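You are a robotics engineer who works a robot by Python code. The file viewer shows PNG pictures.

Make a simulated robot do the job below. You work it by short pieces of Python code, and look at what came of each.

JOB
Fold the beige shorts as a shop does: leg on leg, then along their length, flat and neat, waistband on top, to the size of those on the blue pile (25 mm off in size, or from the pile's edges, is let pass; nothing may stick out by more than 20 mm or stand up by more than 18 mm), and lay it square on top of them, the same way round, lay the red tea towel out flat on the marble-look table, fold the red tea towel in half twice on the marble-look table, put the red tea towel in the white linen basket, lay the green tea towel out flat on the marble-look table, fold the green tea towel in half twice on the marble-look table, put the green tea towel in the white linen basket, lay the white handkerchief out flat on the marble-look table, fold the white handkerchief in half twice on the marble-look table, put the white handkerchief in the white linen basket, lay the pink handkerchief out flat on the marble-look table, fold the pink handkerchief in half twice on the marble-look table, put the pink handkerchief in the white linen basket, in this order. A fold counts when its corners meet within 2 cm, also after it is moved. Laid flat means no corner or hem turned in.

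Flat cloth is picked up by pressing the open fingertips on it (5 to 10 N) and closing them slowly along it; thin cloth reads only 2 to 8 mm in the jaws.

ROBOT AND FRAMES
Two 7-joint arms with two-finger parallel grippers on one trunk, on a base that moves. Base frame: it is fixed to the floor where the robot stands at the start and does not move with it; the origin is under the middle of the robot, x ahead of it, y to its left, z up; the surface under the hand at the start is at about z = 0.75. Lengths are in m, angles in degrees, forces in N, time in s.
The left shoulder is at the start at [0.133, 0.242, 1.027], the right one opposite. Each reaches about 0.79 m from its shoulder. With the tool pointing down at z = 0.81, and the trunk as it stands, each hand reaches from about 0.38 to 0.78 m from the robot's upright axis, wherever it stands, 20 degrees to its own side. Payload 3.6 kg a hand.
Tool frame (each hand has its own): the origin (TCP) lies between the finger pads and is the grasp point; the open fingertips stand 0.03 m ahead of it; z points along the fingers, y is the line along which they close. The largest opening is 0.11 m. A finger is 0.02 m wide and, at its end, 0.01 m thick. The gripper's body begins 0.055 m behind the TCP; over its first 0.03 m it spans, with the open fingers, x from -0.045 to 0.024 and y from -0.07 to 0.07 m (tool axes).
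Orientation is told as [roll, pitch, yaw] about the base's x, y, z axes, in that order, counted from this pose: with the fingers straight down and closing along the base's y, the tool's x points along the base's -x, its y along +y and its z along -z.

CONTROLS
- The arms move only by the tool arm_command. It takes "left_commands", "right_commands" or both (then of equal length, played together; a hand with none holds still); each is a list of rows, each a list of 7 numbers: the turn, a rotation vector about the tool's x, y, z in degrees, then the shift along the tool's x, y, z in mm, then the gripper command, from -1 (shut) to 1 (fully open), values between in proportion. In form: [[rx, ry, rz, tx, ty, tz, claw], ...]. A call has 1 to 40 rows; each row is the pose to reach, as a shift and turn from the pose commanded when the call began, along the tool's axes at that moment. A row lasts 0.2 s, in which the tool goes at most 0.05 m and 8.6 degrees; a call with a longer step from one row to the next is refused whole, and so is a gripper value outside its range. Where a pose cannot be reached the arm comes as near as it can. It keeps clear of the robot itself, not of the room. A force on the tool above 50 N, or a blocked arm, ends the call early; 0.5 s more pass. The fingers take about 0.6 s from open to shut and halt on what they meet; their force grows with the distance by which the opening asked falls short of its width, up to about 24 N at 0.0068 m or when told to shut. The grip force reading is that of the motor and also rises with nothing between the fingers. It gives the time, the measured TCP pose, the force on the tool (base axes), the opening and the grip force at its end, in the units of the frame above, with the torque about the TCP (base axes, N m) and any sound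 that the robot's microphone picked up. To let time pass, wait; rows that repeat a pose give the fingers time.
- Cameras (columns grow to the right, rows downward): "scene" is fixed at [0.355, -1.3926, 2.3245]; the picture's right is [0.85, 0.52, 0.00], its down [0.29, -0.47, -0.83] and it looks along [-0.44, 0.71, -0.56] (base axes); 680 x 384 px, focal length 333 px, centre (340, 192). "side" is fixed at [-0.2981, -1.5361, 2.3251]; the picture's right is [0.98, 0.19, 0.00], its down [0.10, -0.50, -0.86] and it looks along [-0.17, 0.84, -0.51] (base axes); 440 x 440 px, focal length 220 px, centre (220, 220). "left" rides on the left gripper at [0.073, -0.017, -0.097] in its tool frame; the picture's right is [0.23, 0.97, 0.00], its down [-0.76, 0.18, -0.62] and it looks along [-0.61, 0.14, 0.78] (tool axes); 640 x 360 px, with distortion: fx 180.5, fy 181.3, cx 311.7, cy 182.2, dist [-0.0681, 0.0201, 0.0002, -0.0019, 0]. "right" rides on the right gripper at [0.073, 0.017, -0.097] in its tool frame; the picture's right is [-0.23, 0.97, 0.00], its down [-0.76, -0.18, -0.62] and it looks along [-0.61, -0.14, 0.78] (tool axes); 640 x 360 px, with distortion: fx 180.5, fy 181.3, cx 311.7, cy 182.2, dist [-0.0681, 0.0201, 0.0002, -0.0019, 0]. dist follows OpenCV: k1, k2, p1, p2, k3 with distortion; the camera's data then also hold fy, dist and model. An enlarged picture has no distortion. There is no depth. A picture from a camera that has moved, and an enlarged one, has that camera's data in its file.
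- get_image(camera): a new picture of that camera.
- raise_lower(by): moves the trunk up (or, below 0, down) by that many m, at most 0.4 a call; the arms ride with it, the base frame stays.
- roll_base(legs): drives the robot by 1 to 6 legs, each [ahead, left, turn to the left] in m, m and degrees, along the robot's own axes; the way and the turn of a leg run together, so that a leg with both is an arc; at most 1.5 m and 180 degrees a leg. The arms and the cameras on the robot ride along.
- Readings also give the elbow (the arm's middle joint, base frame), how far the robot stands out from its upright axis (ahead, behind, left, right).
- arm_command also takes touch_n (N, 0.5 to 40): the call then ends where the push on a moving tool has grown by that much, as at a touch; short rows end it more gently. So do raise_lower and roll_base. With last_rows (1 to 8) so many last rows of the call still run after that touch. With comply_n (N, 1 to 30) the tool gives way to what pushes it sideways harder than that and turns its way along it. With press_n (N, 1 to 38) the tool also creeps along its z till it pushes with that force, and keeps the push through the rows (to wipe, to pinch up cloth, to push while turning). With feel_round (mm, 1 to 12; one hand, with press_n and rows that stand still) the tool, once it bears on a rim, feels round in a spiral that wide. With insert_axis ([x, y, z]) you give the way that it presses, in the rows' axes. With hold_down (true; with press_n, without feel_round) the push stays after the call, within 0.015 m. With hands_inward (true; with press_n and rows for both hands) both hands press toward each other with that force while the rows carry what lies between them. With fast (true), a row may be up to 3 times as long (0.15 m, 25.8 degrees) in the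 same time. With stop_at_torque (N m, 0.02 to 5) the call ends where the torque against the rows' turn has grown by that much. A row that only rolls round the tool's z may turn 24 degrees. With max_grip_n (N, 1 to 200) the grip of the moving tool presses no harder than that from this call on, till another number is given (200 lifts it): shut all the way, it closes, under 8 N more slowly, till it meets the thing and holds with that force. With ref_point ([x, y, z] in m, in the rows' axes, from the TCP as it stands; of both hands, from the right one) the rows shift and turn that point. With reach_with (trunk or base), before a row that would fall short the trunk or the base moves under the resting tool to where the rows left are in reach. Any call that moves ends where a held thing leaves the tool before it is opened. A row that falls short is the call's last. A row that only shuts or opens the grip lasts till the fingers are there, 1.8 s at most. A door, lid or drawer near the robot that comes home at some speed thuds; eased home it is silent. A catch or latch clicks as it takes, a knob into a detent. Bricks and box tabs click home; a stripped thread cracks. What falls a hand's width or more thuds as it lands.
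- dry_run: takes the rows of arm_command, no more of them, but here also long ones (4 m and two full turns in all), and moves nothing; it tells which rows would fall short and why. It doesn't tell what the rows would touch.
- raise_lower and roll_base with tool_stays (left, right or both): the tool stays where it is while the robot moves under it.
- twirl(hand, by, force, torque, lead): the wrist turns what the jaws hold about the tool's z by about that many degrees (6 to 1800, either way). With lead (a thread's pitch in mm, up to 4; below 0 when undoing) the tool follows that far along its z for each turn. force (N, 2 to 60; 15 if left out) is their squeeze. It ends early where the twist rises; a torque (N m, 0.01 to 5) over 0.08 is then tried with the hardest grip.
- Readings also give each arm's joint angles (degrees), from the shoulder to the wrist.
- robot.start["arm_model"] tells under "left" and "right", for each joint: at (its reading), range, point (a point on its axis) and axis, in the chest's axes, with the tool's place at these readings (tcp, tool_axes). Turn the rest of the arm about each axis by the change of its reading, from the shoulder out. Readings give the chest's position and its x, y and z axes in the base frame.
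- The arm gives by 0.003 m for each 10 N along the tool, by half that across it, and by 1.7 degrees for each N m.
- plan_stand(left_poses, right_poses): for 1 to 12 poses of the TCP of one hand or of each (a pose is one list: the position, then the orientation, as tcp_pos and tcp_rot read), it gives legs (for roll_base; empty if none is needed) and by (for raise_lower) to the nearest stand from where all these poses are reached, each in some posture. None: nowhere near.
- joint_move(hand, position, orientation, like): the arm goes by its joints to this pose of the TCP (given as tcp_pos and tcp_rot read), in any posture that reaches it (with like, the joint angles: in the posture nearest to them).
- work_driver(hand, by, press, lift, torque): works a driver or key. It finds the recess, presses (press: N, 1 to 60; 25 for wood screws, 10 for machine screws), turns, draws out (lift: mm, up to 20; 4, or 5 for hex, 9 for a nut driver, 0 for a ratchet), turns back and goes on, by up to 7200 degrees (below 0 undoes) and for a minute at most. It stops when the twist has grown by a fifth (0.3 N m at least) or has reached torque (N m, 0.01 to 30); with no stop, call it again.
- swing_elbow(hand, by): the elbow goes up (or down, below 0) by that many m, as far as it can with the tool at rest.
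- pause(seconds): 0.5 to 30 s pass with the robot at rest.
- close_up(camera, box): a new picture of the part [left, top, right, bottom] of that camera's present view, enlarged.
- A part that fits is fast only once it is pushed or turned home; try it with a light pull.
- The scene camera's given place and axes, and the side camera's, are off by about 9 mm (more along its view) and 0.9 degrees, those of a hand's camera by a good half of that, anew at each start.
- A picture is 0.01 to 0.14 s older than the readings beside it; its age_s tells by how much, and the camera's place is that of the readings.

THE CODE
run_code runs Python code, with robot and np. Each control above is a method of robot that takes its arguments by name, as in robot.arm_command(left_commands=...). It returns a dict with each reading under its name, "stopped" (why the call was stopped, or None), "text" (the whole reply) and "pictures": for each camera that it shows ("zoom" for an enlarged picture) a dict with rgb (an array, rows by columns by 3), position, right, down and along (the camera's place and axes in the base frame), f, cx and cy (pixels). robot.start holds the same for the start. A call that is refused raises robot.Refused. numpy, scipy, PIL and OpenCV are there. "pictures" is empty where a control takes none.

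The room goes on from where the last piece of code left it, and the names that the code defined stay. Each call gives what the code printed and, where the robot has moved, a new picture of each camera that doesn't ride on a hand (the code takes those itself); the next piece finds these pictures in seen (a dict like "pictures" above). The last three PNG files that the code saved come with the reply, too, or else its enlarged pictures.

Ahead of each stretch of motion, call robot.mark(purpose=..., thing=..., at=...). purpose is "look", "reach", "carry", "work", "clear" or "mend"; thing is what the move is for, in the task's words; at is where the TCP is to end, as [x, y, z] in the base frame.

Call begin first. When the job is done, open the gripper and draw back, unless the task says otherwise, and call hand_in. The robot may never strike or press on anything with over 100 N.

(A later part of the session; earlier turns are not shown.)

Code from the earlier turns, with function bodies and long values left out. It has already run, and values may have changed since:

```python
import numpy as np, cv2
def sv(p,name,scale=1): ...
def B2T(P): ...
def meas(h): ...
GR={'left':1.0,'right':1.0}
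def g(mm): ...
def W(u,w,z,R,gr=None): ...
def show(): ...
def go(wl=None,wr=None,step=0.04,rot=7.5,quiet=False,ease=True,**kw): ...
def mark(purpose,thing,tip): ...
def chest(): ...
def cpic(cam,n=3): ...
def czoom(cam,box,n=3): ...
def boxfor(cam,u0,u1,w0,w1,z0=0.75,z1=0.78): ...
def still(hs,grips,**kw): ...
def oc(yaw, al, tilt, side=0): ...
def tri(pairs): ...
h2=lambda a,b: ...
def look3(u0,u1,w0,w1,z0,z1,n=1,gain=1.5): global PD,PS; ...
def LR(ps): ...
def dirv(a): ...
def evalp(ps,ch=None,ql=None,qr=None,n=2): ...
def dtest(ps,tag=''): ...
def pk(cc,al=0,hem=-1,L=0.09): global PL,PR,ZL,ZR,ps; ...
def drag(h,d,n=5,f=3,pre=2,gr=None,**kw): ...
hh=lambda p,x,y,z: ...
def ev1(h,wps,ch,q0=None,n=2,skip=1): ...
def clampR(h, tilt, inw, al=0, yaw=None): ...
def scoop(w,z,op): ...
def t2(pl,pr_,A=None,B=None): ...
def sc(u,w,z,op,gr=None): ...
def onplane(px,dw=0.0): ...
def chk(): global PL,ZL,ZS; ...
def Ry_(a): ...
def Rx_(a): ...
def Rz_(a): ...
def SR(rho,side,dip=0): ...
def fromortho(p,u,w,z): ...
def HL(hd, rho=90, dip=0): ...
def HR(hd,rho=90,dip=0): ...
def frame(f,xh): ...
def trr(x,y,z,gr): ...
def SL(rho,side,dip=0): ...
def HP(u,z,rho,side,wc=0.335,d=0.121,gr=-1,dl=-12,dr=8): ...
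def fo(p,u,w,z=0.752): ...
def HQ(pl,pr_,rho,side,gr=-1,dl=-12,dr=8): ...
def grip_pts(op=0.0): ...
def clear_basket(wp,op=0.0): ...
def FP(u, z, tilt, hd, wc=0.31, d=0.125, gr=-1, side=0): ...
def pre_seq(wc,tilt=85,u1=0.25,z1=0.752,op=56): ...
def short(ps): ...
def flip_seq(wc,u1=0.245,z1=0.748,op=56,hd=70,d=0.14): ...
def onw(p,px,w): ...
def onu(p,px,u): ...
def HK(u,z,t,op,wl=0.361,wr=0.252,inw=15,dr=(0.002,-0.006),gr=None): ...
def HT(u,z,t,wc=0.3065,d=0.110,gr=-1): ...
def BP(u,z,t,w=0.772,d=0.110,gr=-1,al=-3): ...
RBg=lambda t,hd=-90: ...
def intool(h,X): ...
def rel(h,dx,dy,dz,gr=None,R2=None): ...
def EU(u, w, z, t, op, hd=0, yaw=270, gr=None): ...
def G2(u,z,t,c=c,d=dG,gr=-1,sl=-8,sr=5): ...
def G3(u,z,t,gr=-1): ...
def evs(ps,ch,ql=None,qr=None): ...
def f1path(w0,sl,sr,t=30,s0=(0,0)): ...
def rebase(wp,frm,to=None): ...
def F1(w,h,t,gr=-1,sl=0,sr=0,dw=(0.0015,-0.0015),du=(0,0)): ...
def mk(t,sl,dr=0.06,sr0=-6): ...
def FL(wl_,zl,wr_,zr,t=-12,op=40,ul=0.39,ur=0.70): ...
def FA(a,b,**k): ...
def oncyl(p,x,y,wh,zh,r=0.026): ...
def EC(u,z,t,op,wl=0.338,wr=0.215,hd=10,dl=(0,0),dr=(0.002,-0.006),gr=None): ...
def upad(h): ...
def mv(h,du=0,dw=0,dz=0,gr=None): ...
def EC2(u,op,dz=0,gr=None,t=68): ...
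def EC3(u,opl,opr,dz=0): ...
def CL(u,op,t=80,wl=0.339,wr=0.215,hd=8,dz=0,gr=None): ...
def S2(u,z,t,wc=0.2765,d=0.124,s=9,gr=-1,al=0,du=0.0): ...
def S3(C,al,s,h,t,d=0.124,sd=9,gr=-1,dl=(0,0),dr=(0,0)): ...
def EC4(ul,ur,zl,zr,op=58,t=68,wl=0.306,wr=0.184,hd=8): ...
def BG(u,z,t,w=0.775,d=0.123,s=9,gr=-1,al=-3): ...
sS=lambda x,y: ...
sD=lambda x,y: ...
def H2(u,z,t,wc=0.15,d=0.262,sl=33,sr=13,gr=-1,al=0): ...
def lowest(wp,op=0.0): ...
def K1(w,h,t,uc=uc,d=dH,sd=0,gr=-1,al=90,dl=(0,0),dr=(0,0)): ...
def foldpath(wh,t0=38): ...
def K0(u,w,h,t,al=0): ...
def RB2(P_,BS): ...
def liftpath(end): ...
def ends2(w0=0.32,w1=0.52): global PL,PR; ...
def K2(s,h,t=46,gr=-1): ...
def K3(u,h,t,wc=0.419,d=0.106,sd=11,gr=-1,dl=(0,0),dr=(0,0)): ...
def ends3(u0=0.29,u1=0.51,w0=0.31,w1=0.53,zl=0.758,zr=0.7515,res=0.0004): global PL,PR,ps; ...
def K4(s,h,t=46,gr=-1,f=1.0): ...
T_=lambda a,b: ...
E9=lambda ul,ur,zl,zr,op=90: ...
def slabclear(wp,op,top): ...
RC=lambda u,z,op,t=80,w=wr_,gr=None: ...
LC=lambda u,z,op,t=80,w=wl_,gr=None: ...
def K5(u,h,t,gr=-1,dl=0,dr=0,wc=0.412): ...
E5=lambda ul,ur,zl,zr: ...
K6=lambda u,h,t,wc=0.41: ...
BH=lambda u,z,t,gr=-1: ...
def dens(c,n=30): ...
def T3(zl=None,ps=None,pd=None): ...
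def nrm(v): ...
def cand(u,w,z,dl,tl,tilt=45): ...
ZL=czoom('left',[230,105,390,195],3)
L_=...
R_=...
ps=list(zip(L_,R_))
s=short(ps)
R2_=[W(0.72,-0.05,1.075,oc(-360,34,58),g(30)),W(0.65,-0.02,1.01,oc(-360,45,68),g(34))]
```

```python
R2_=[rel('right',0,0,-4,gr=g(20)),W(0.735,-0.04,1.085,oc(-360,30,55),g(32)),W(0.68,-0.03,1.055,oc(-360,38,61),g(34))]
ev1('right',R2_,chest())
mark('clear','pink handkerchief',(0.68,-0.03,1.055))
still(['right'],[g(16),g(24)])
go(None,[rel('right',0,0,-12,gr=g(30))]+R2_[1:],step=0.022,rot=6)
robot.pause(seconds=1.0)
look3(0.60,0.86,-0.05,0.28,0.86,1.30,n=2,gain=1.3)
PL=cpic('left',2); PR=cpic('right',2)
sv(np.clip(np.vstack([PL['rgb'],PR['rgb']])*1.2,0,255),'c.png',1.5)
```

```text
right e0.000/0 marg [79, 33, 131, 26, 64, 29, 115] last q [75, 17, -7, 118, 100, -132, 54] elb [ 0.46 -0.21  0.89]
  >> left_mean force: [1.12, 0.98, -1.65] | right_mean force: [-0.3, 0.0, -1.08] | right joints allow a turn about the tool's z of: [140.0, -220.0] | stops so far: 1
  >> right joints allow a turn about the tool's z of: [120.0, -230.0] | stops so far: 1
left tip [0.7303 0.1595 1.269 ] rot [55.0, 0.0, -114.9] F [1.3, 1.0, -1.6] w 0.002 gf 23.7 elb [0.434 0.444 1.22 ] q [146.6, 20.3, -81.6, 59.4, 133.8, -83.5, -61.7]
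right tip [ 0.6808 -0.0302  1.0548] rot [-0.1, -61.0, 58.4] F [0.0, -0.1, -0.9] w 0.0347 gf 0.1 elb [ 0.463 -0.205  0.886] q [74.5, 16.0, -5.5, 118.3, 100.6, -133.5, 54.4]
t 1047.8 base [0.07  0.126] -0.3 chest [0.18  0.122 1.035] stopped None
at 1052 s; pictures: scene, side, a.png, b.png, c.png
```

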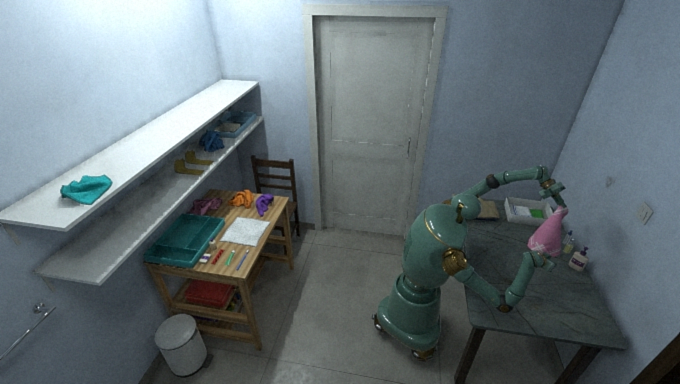

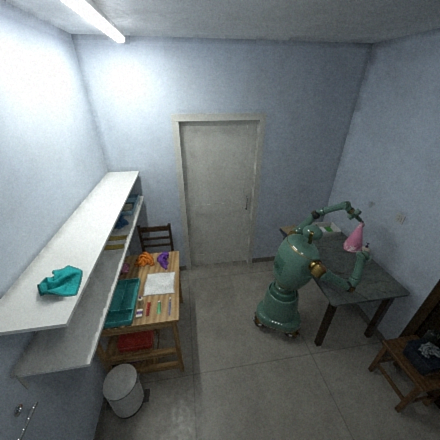

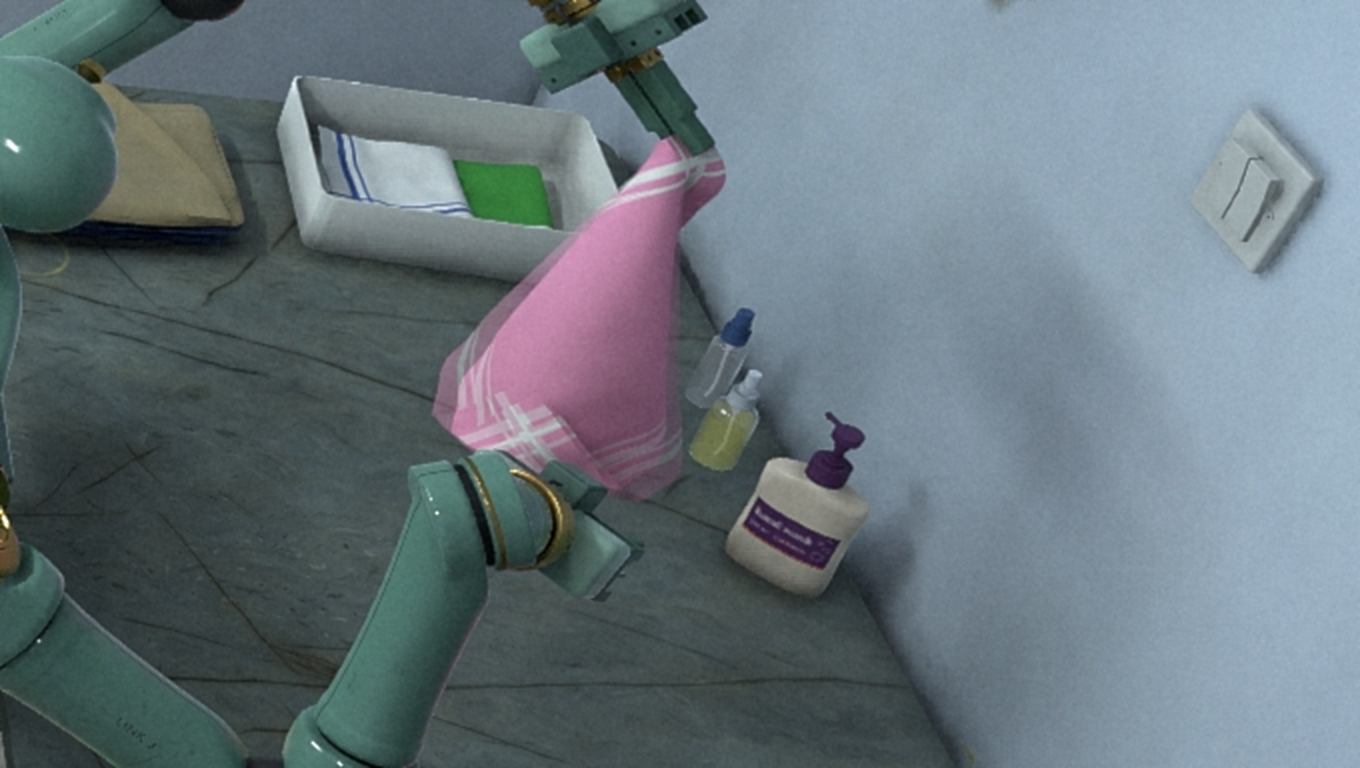

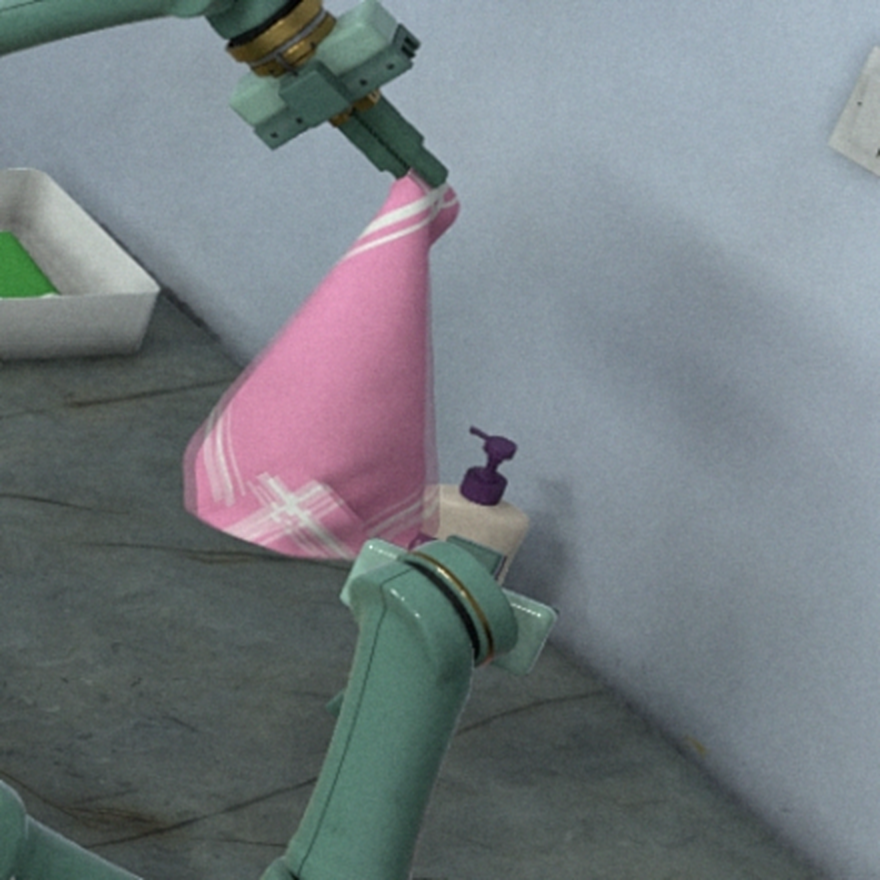

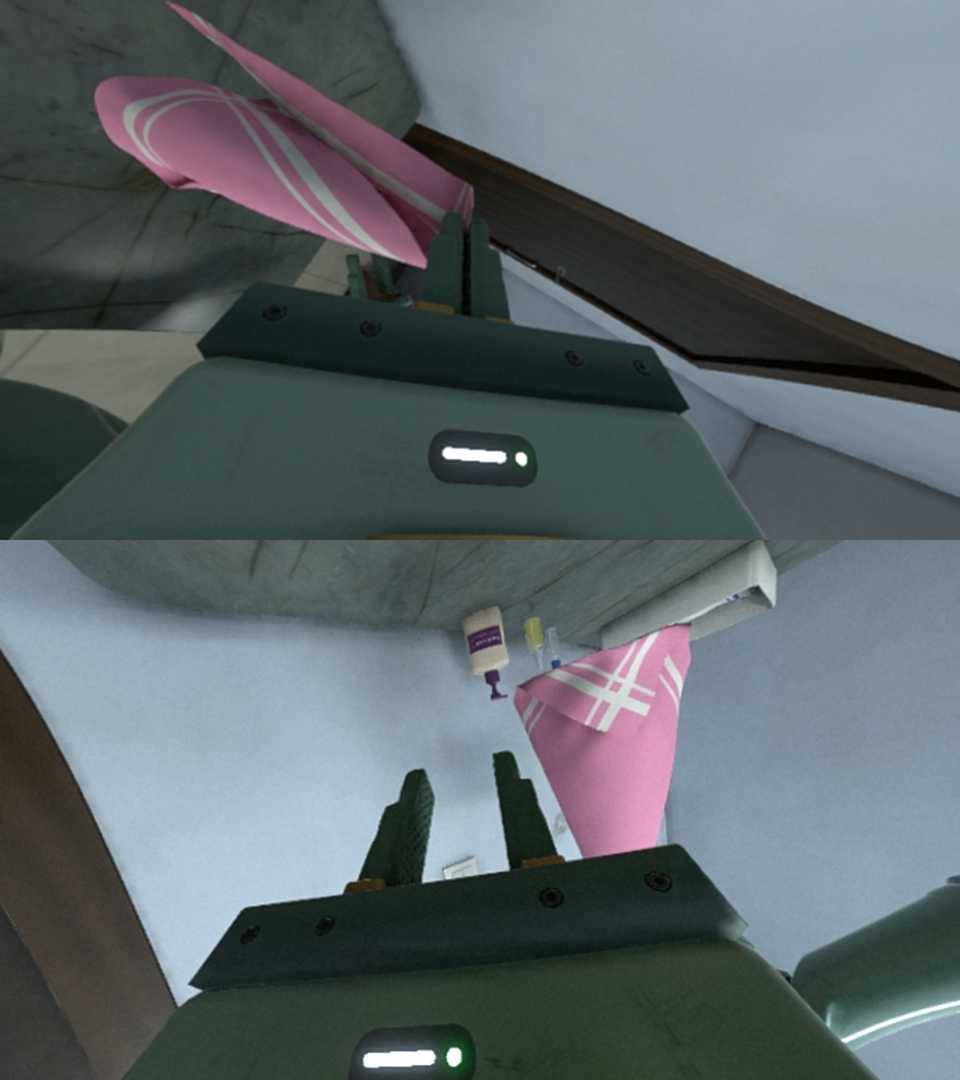

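```python
robot.pause(seconds=3)
look3(0.60,0.86,0.0,0.30,0.90,1.28,n=1,gain=1.3)
PL=cpic('left',1); ZR=czoom('right',[300,20,540,155],1)
sv(np.clip(np.vstack([PL['rgb'],ZR['rgb']])*1.15,0,255),'c.png',1.5)
```

```text
at 1055 s; pictures: scene, side, a.png, b.png, c.png
```

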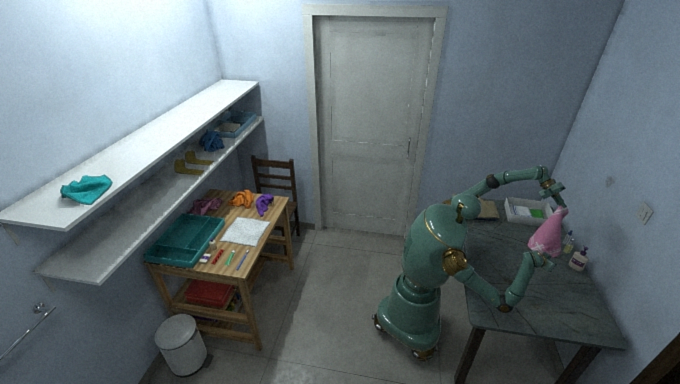

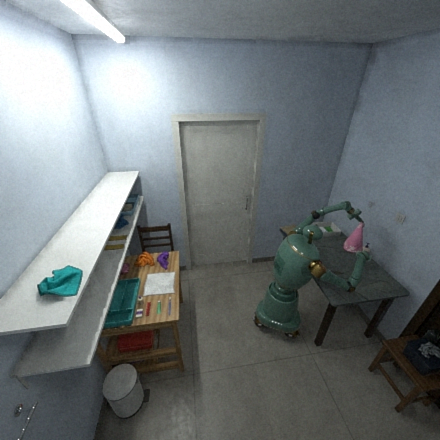

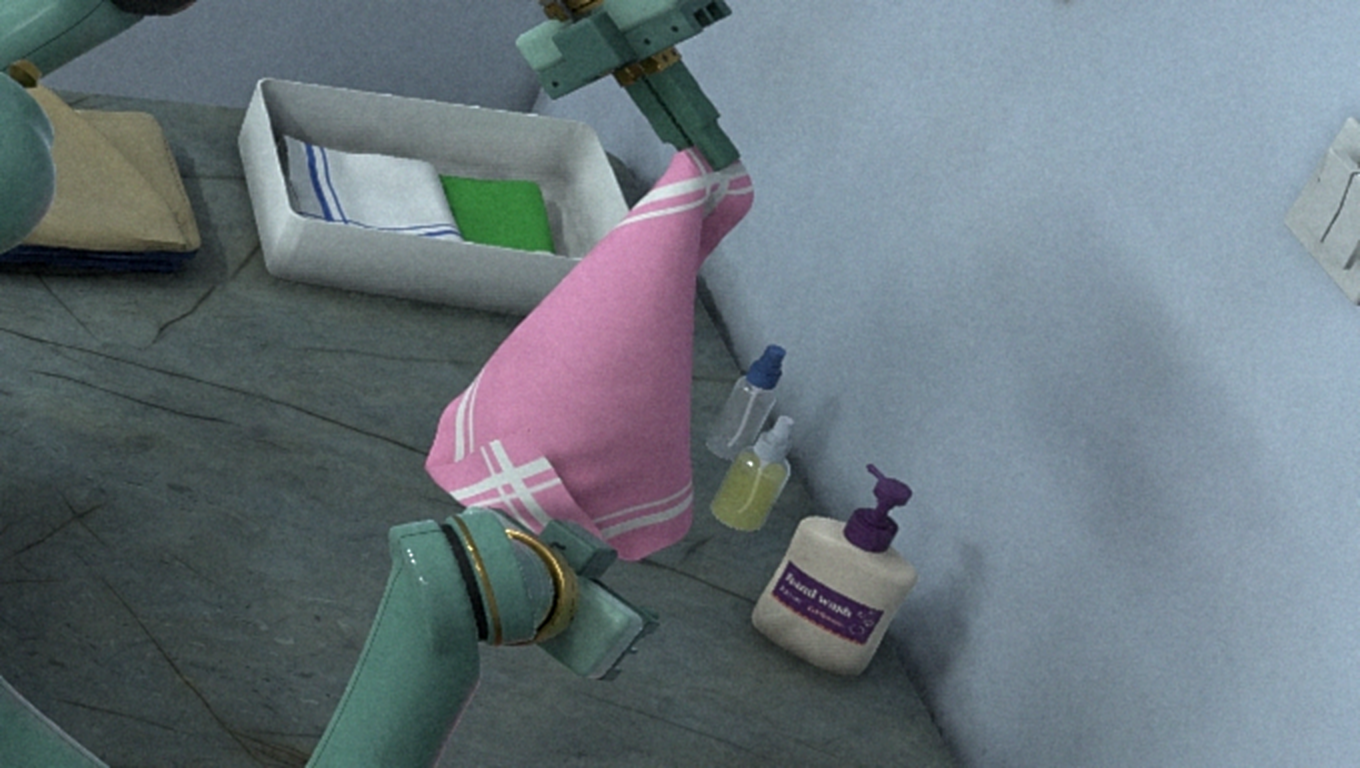

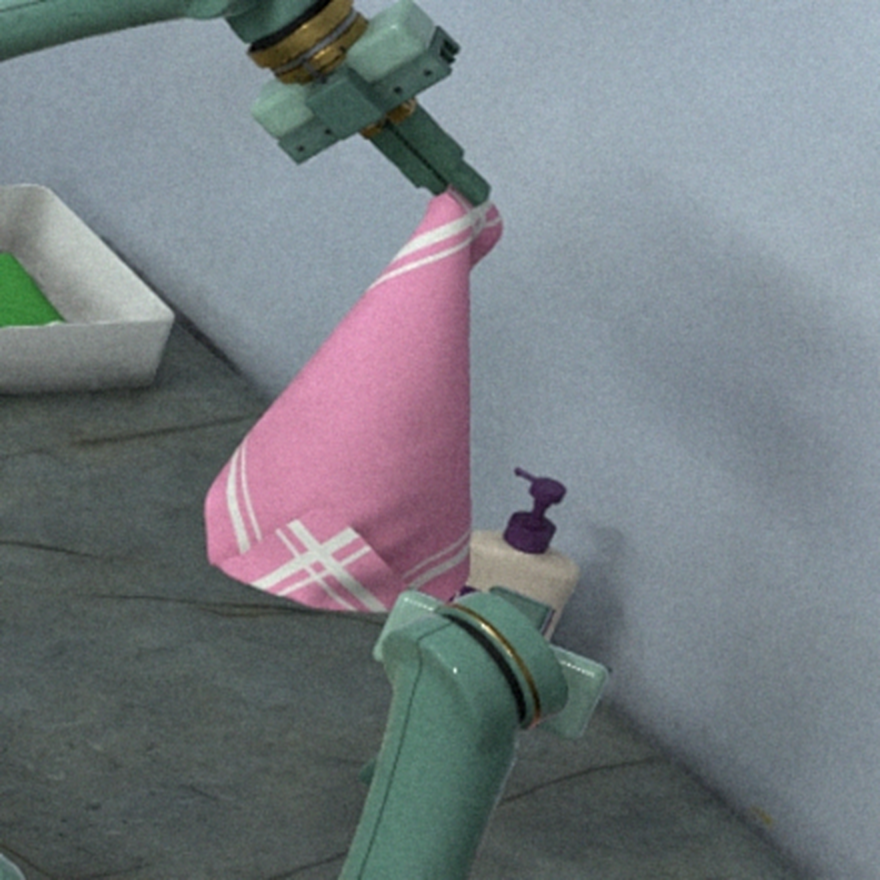

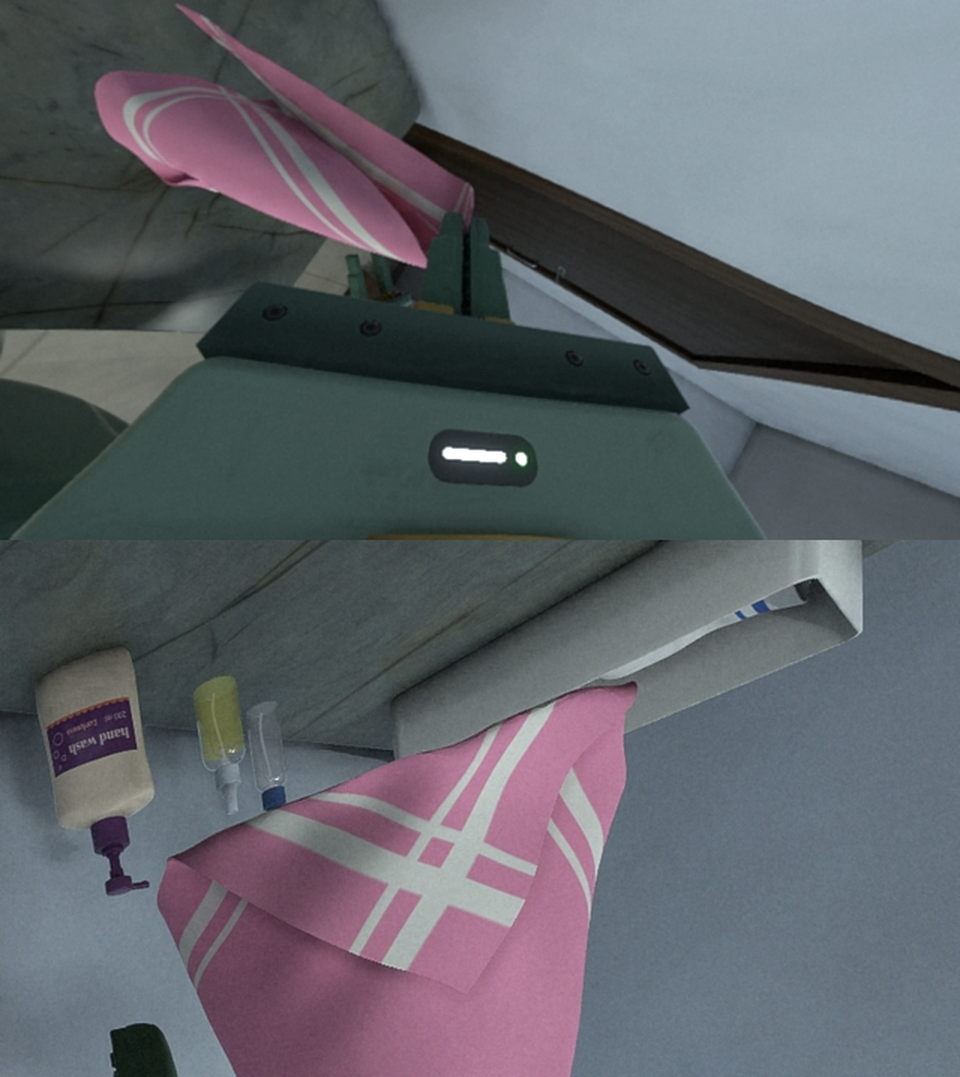

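```python
ZL=czoom('left',[40,0,340,180],2); sv(np.clip(ZL['rgb']*1.4,0,255),'a.png',2)
ZL2=czoom('left',[100,20,230,100],2); sv(np.clip(ZL2['rgb']*1.6,0,255),'b.png',2)
print(np.round(B2T(ZL['position']),3))
```

```text
[0.699 0.294 1.33 ]
at 1055 s; pictures: a.png, b.png
```

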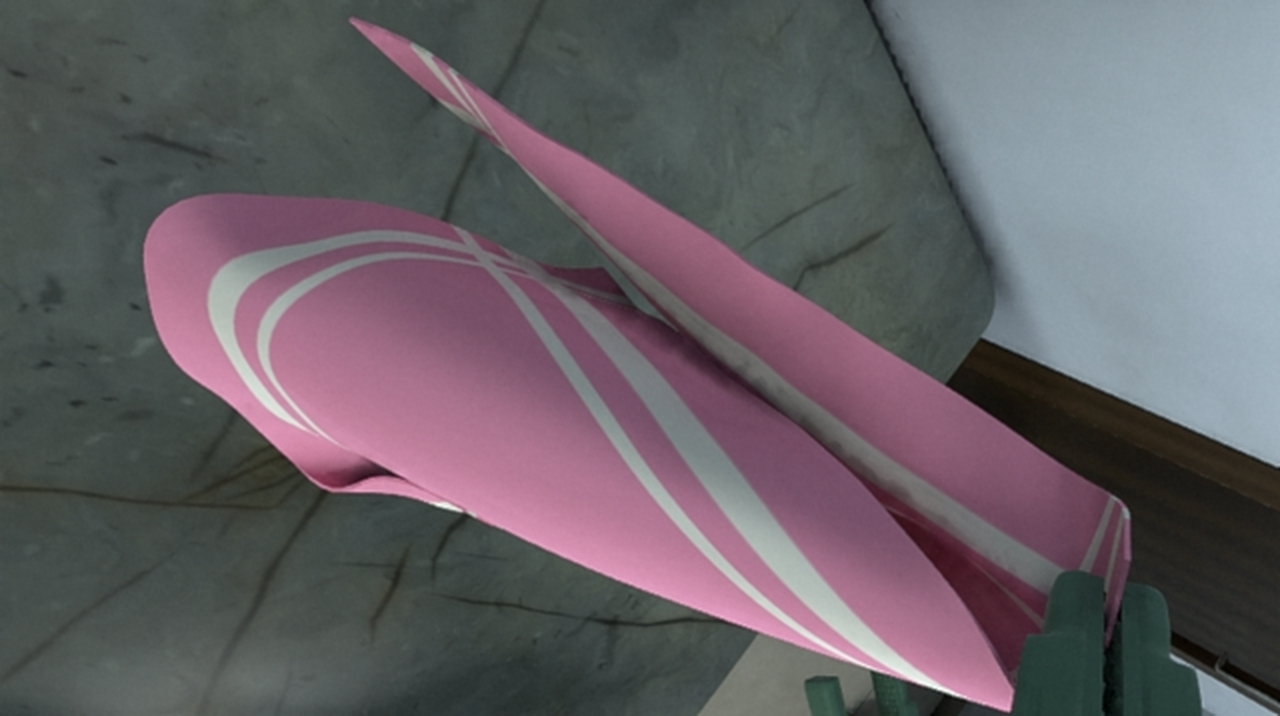

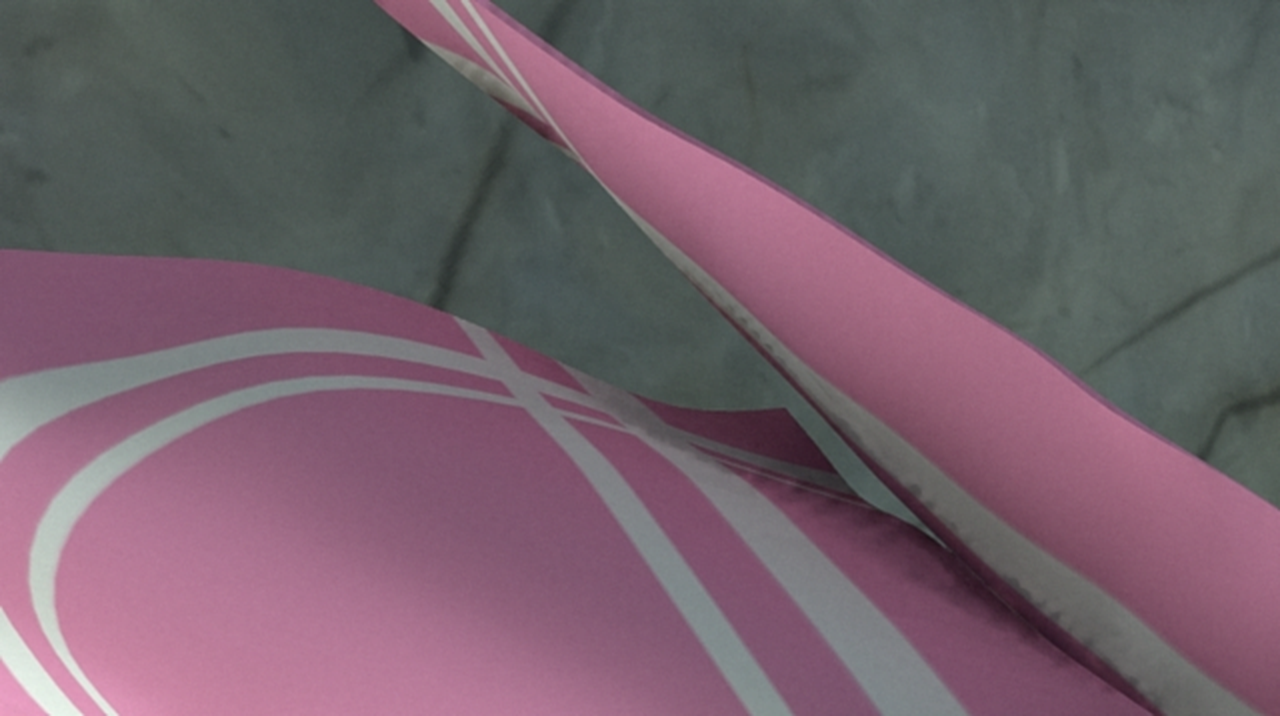

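```python
ch=chest()
for (u,w,z,al,t) in [(0.78,0.14,1.32,0,85),(0.78,0.16,1.33,10,85),(0.78,0.12,1.32,-10,85)]:
    L_=[W((0.73+u)/2,(0.16+w)/2,(1.27+z)/2,oc(228,(al-45)/2,70),-1),W(u,w,z,oc(185,al,t),-1)]
    P2=np.array([u,w,z-0.25])-np.r_[0.04*dirv(al),0]
    R_=[W(0.66,0.02,1.07,oc(-360,25,70),g(34)),W(*P2,oc(-360,al,83),g(30))]
    print(u,w,z,al,t,evs(list(zip(L_,R_)),ch)); ev1('left',L_,ch); ev1('right',R_,ch)
```

```text
0.78 0.14 1.32 0 85  l e0.000@0 marg [16, 31, 48, 68, 64, 86, 91] r e0.000@0 marg [87, 19, 97, 13, 88, 30, 87] gap 0.228
   left e0.000/0 marg [16, 31, 48, 68, 64, 86, 91] last q [154, 8, -99, 70, 78, -78, -81] elb [0.42 0.38 1.25]
   right e0.000/0 marg [87, 19, 97, 13, 88, 30, 87] last q [83, -4, -50, 102, 21, -113, 85] elb [ 0.48 -0.08  0.91]
0.78 0.16 1.33 10 85  l e0.000@0 marg [15, 26, 47, 61, 65, 76, 95] r e0.000@0 marg [89, 21, 101, 13, 88, 30, 98] gap 0.227
   left e0.000/0 marg [15, 26, 47, 61, 65, 76, 95] last q [155, 3, -100, 63, 81, -88, -77] elb [0.42 0.35 1.25]
   right e0.000/0 marg [89, 21, 101, 13, 88, 30, 98] last q [81, -2, -46, 105, 24, -103, 74] elb [ 0.48 -0.09  0.91]
0.78 0.12 1.32 -10 85  l e0.000@0 marg [19, 34, 52, 69, 62, 95, 83] r e0.000@0 marg [86, 16, 95, 13, 88, 30, 79] gap 0.221
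   left e0.000/0 marg [19, 34, 52, 69, 62, 95, 83] last q [151, 11, -95, 71, 75, -68, -89] elb [0.43 0.39 1.24]
   right e0.000/0 marg [86, 16, 95, 13, 88, 30, 79] last q [84, -7, -52, 97, 19, -124, 93] elb [ 0.49 -0.06  0.92]
at 1055 s; pictures: none, as the robot has not moved
```

```python
L_=[W(0.755,0.155,1.30,oc(228,-20,70),-1),W(0.78,0.15,1.33,oc(185,5,85),-1)]
p,R=meas('right'); Rh=(p+0.03*R[:,2],R,GR['right'])
s=short([(l,Rh) for l in L_]); print(s[:2])
if s[1]=='--':
    mark('work','pink handkerchief',(0.78,0.15,1.33))
    go(L_,None,step=0.02,rot=6.5)
    robot.pause(seconds=2.0)
    look3(0.64,0.90,0.0,0.30,0.92,1.35,n=1,gain=1.3)
    PL=cpic('left',1); ZR=czoom('right',[300,40,560,186],1)
    sv(np.clip(np.vstack([PL['rgb'],ZR['rgb']])*1.15,0,255),'c.png',1.5)
else: print(s[2])
```

```text
(13, '--')
  >> left joints allow a turn about the tool's z of: [90.0, -260.0] | stops so far: 1
left tip [0.7792 0.1492 1.3301] rot [46.4, 83.3, -108.7] F [0.9, 0.7, -3.7] w 0.002 gf 24.3 elb [0.418 0.365 1.253] q [154.8, 5.6, -98.5, 66.0, 78.8, -83.2, -79.3]
right tip [ 0.6807 -0.0303  1.0551] rot [-0.1, -61.0, 58.4] F [-0.3, -0.3, -1.0] w 0.0347 gf 0.0 elb [ 0.463 -0.205  0.886] q [74.6, 16.0, -5.5, 118.2, 100.7, -133.6, 54.5]
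t 1058.2 base [0.07  0.126] -0.3 chest [0.18  0.122 1.035] stopped None
at 1062 s; pictures: scene, side, a.png, b.png, c.png
```

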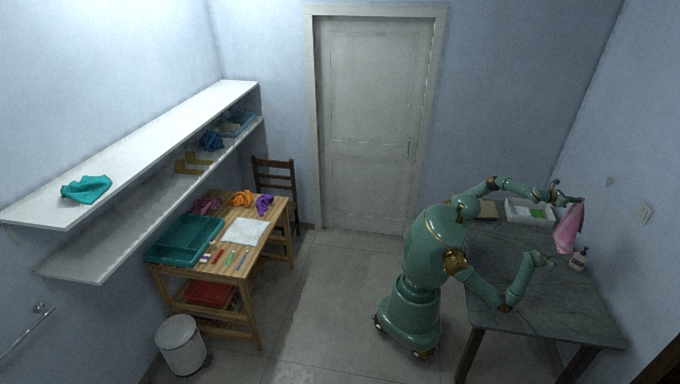

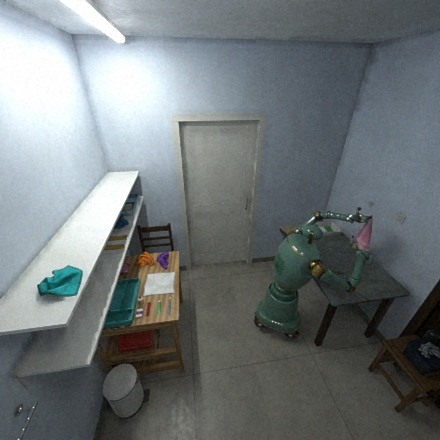

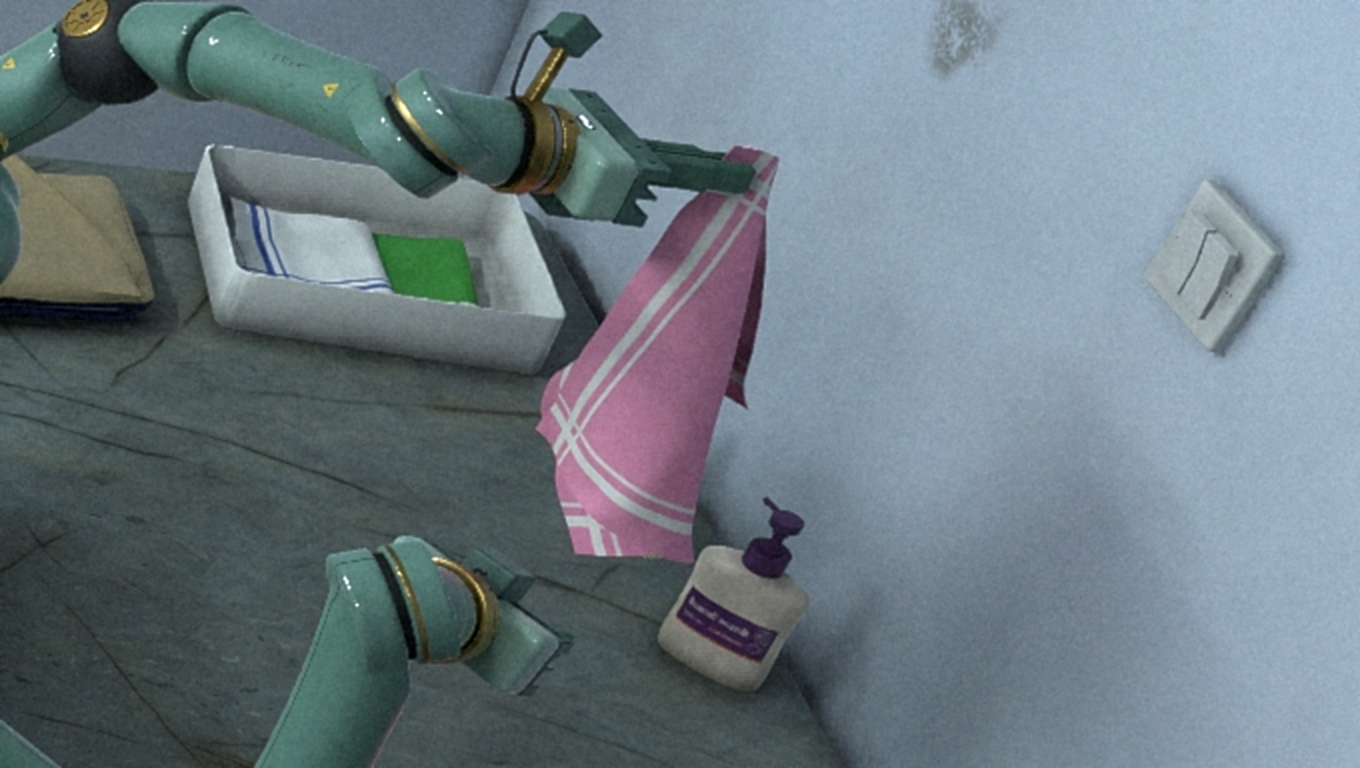

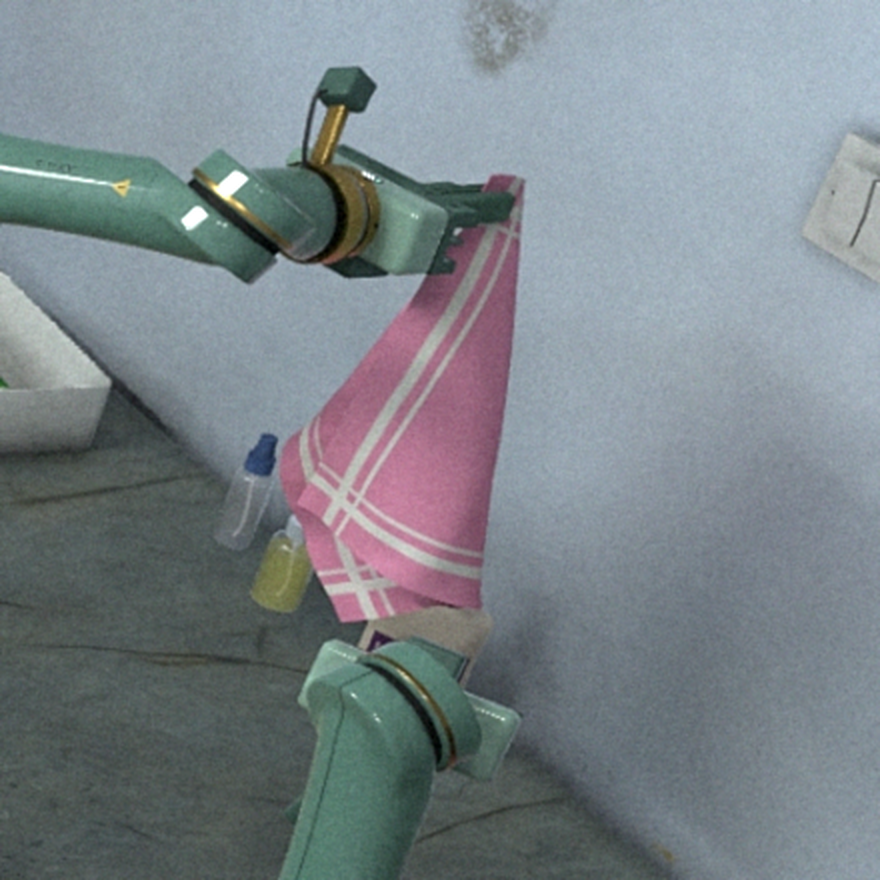

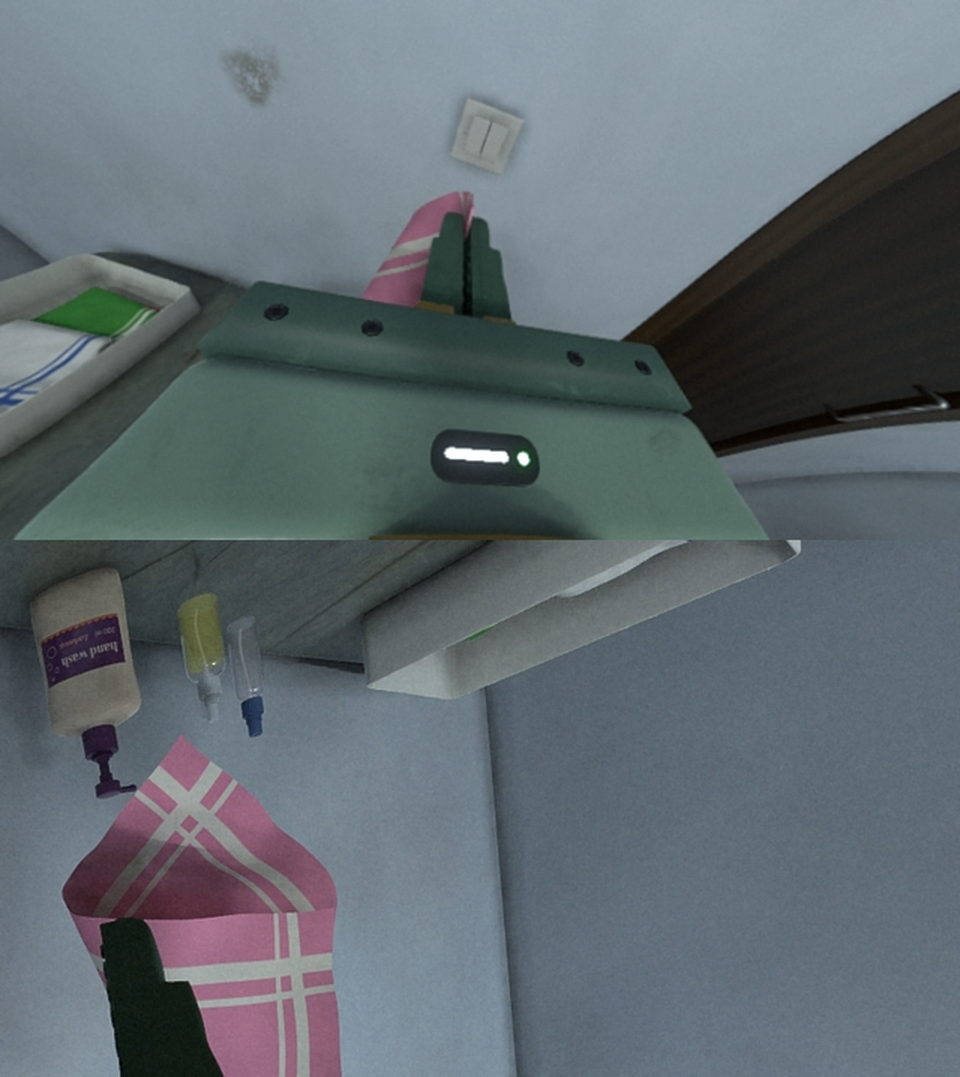

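```python
PS=czoom('scene',boxfor('scene',0.68,0.80,0.08,0.22,1.03,1.14),2); PD=czoom('side',boxfor('side',0.68,0.80,0.08,0.22,1.03,1.14),2)
sv(np.clip(PS['rgb']*1.3,0,255),'a.png',2); sv(np.clip(PD['rgb']*1.3,0,255),'b.png',2)
ZR=czoom('right',[300,115,440,194],2); sv(np.clip(ZR['rgb']*1.3,0,255),'c.png',2); print(np.round(B2T(ZR['position']),3))
```

```text
[ 0.554 -0.108  1.052]
at 1062 s; pictures: a.png, b.png, c.png
```

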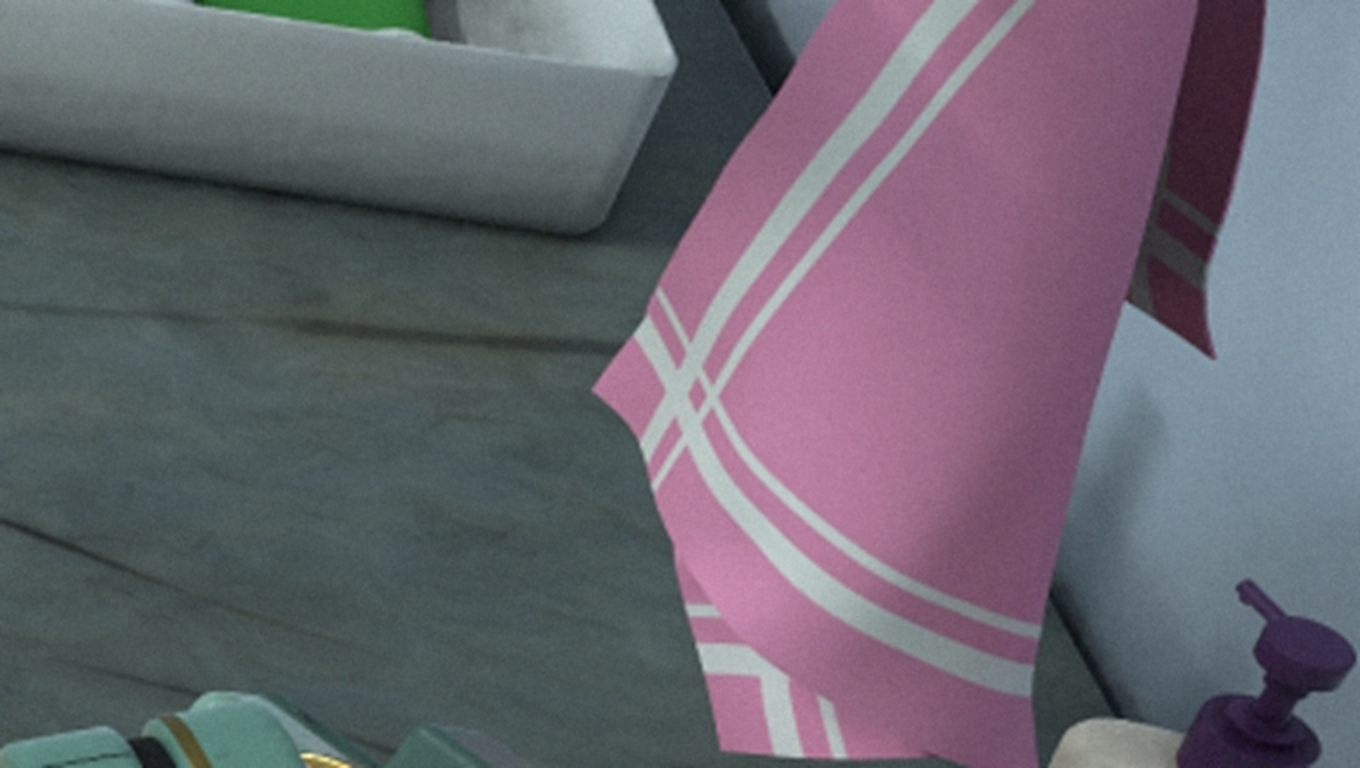

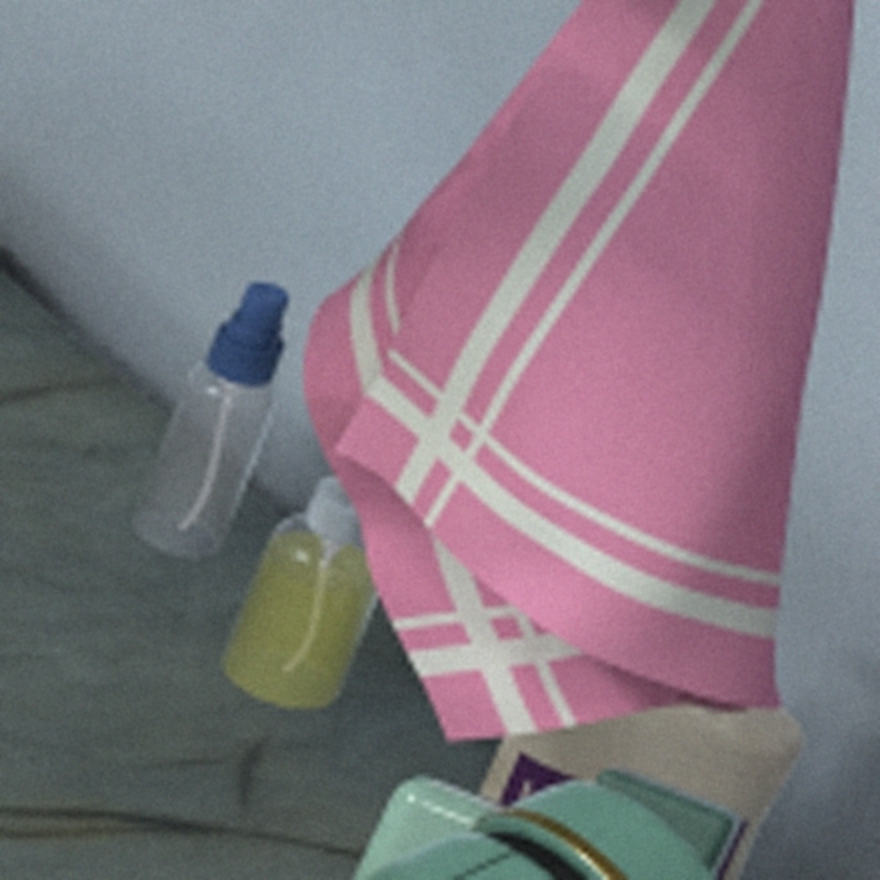

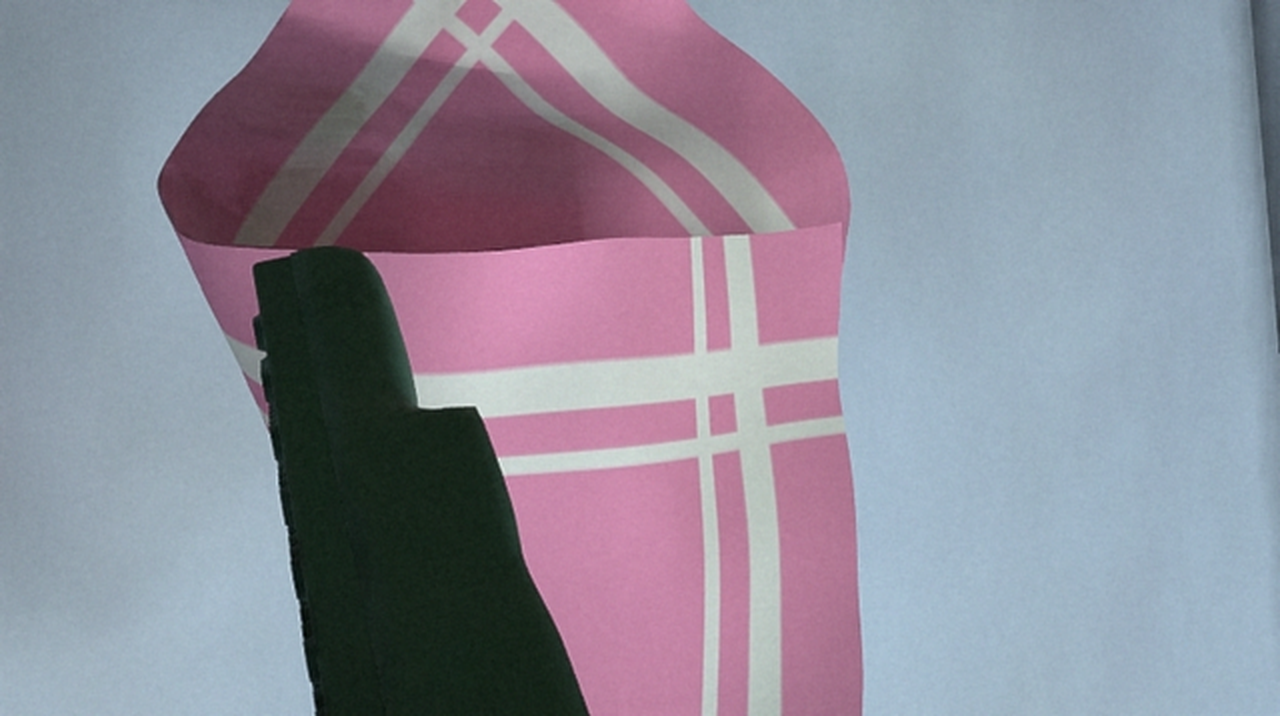

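```python
def T3R(zr=None,ps=None,pd=None):
    P_=[]
    if zr is not None:P_.append((ZR,h2(*zr)))
    if ps is not None:P_.append((PS,h2(*ps)))
    if pd is not None:P_.append((PD,h2(*pd)))
    return tri(P_)
Q={}
for k,v in {'corner':((841,222),(593,389),(336,452)),'hwide':((837,358),(641,326),(372,385)),'hthin':((844,424),(658,290),(390,351)),'cross':((748,367),(679,392),(440,438)),'tcross':((704,447),(715,398),(482,438)),'bwide':((737,235),(644,452),(405,495)),'bthin':((696,238),(654,486),(430,523)),'P1':(None,(720,750),(448,741)),'fold2':((850,190),None,(305,360)),'fold1':((160,185),None,(778,705))}.items():
    Q[k],e=T3R(*v); print(k,Q[k],e)
d=Q['cross']-Q['hwide']; print(np.degrees(np.arctan2(d[1],d[0])),d, Q['tcross']-Q['hthin'])
```

```text
corner [0.7443 0.1795 1.0538] [1.2 0.5 1.2]
hwide [0.7472 0.1779 1.0793] [0.8 0.4 0.4]
hthin [0.7472 0.1771 1.0926] [1.  0.1 1.1]
cross [0.7505 0.1534 1.0772] [1.9 0.2 2. ]
tcross [0.7498 0.1377 1.0891] [1.4 0.6 1. ]
bwide [0.7514 0.1575 1.0524] [1.3 0.1 1.4]
bthin [0.7505 0.1446 1.0514] [1.3 0.2 1.5]
P1 [0.8055 0.1591 0.9495] [0.2 0.2]
fold2 [0.7751 0.2323 1.0473] [0.5 0.5]
fold1 [0.8348 0.087  1.0179] [1.3 1.3]
-82.32877851673808 [ 0.0033 -0.0245 -0.0021] [ 0.0026 -0.0394 -0.0035]
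at 1062 s; pictures: none, as the robot has not moved
```

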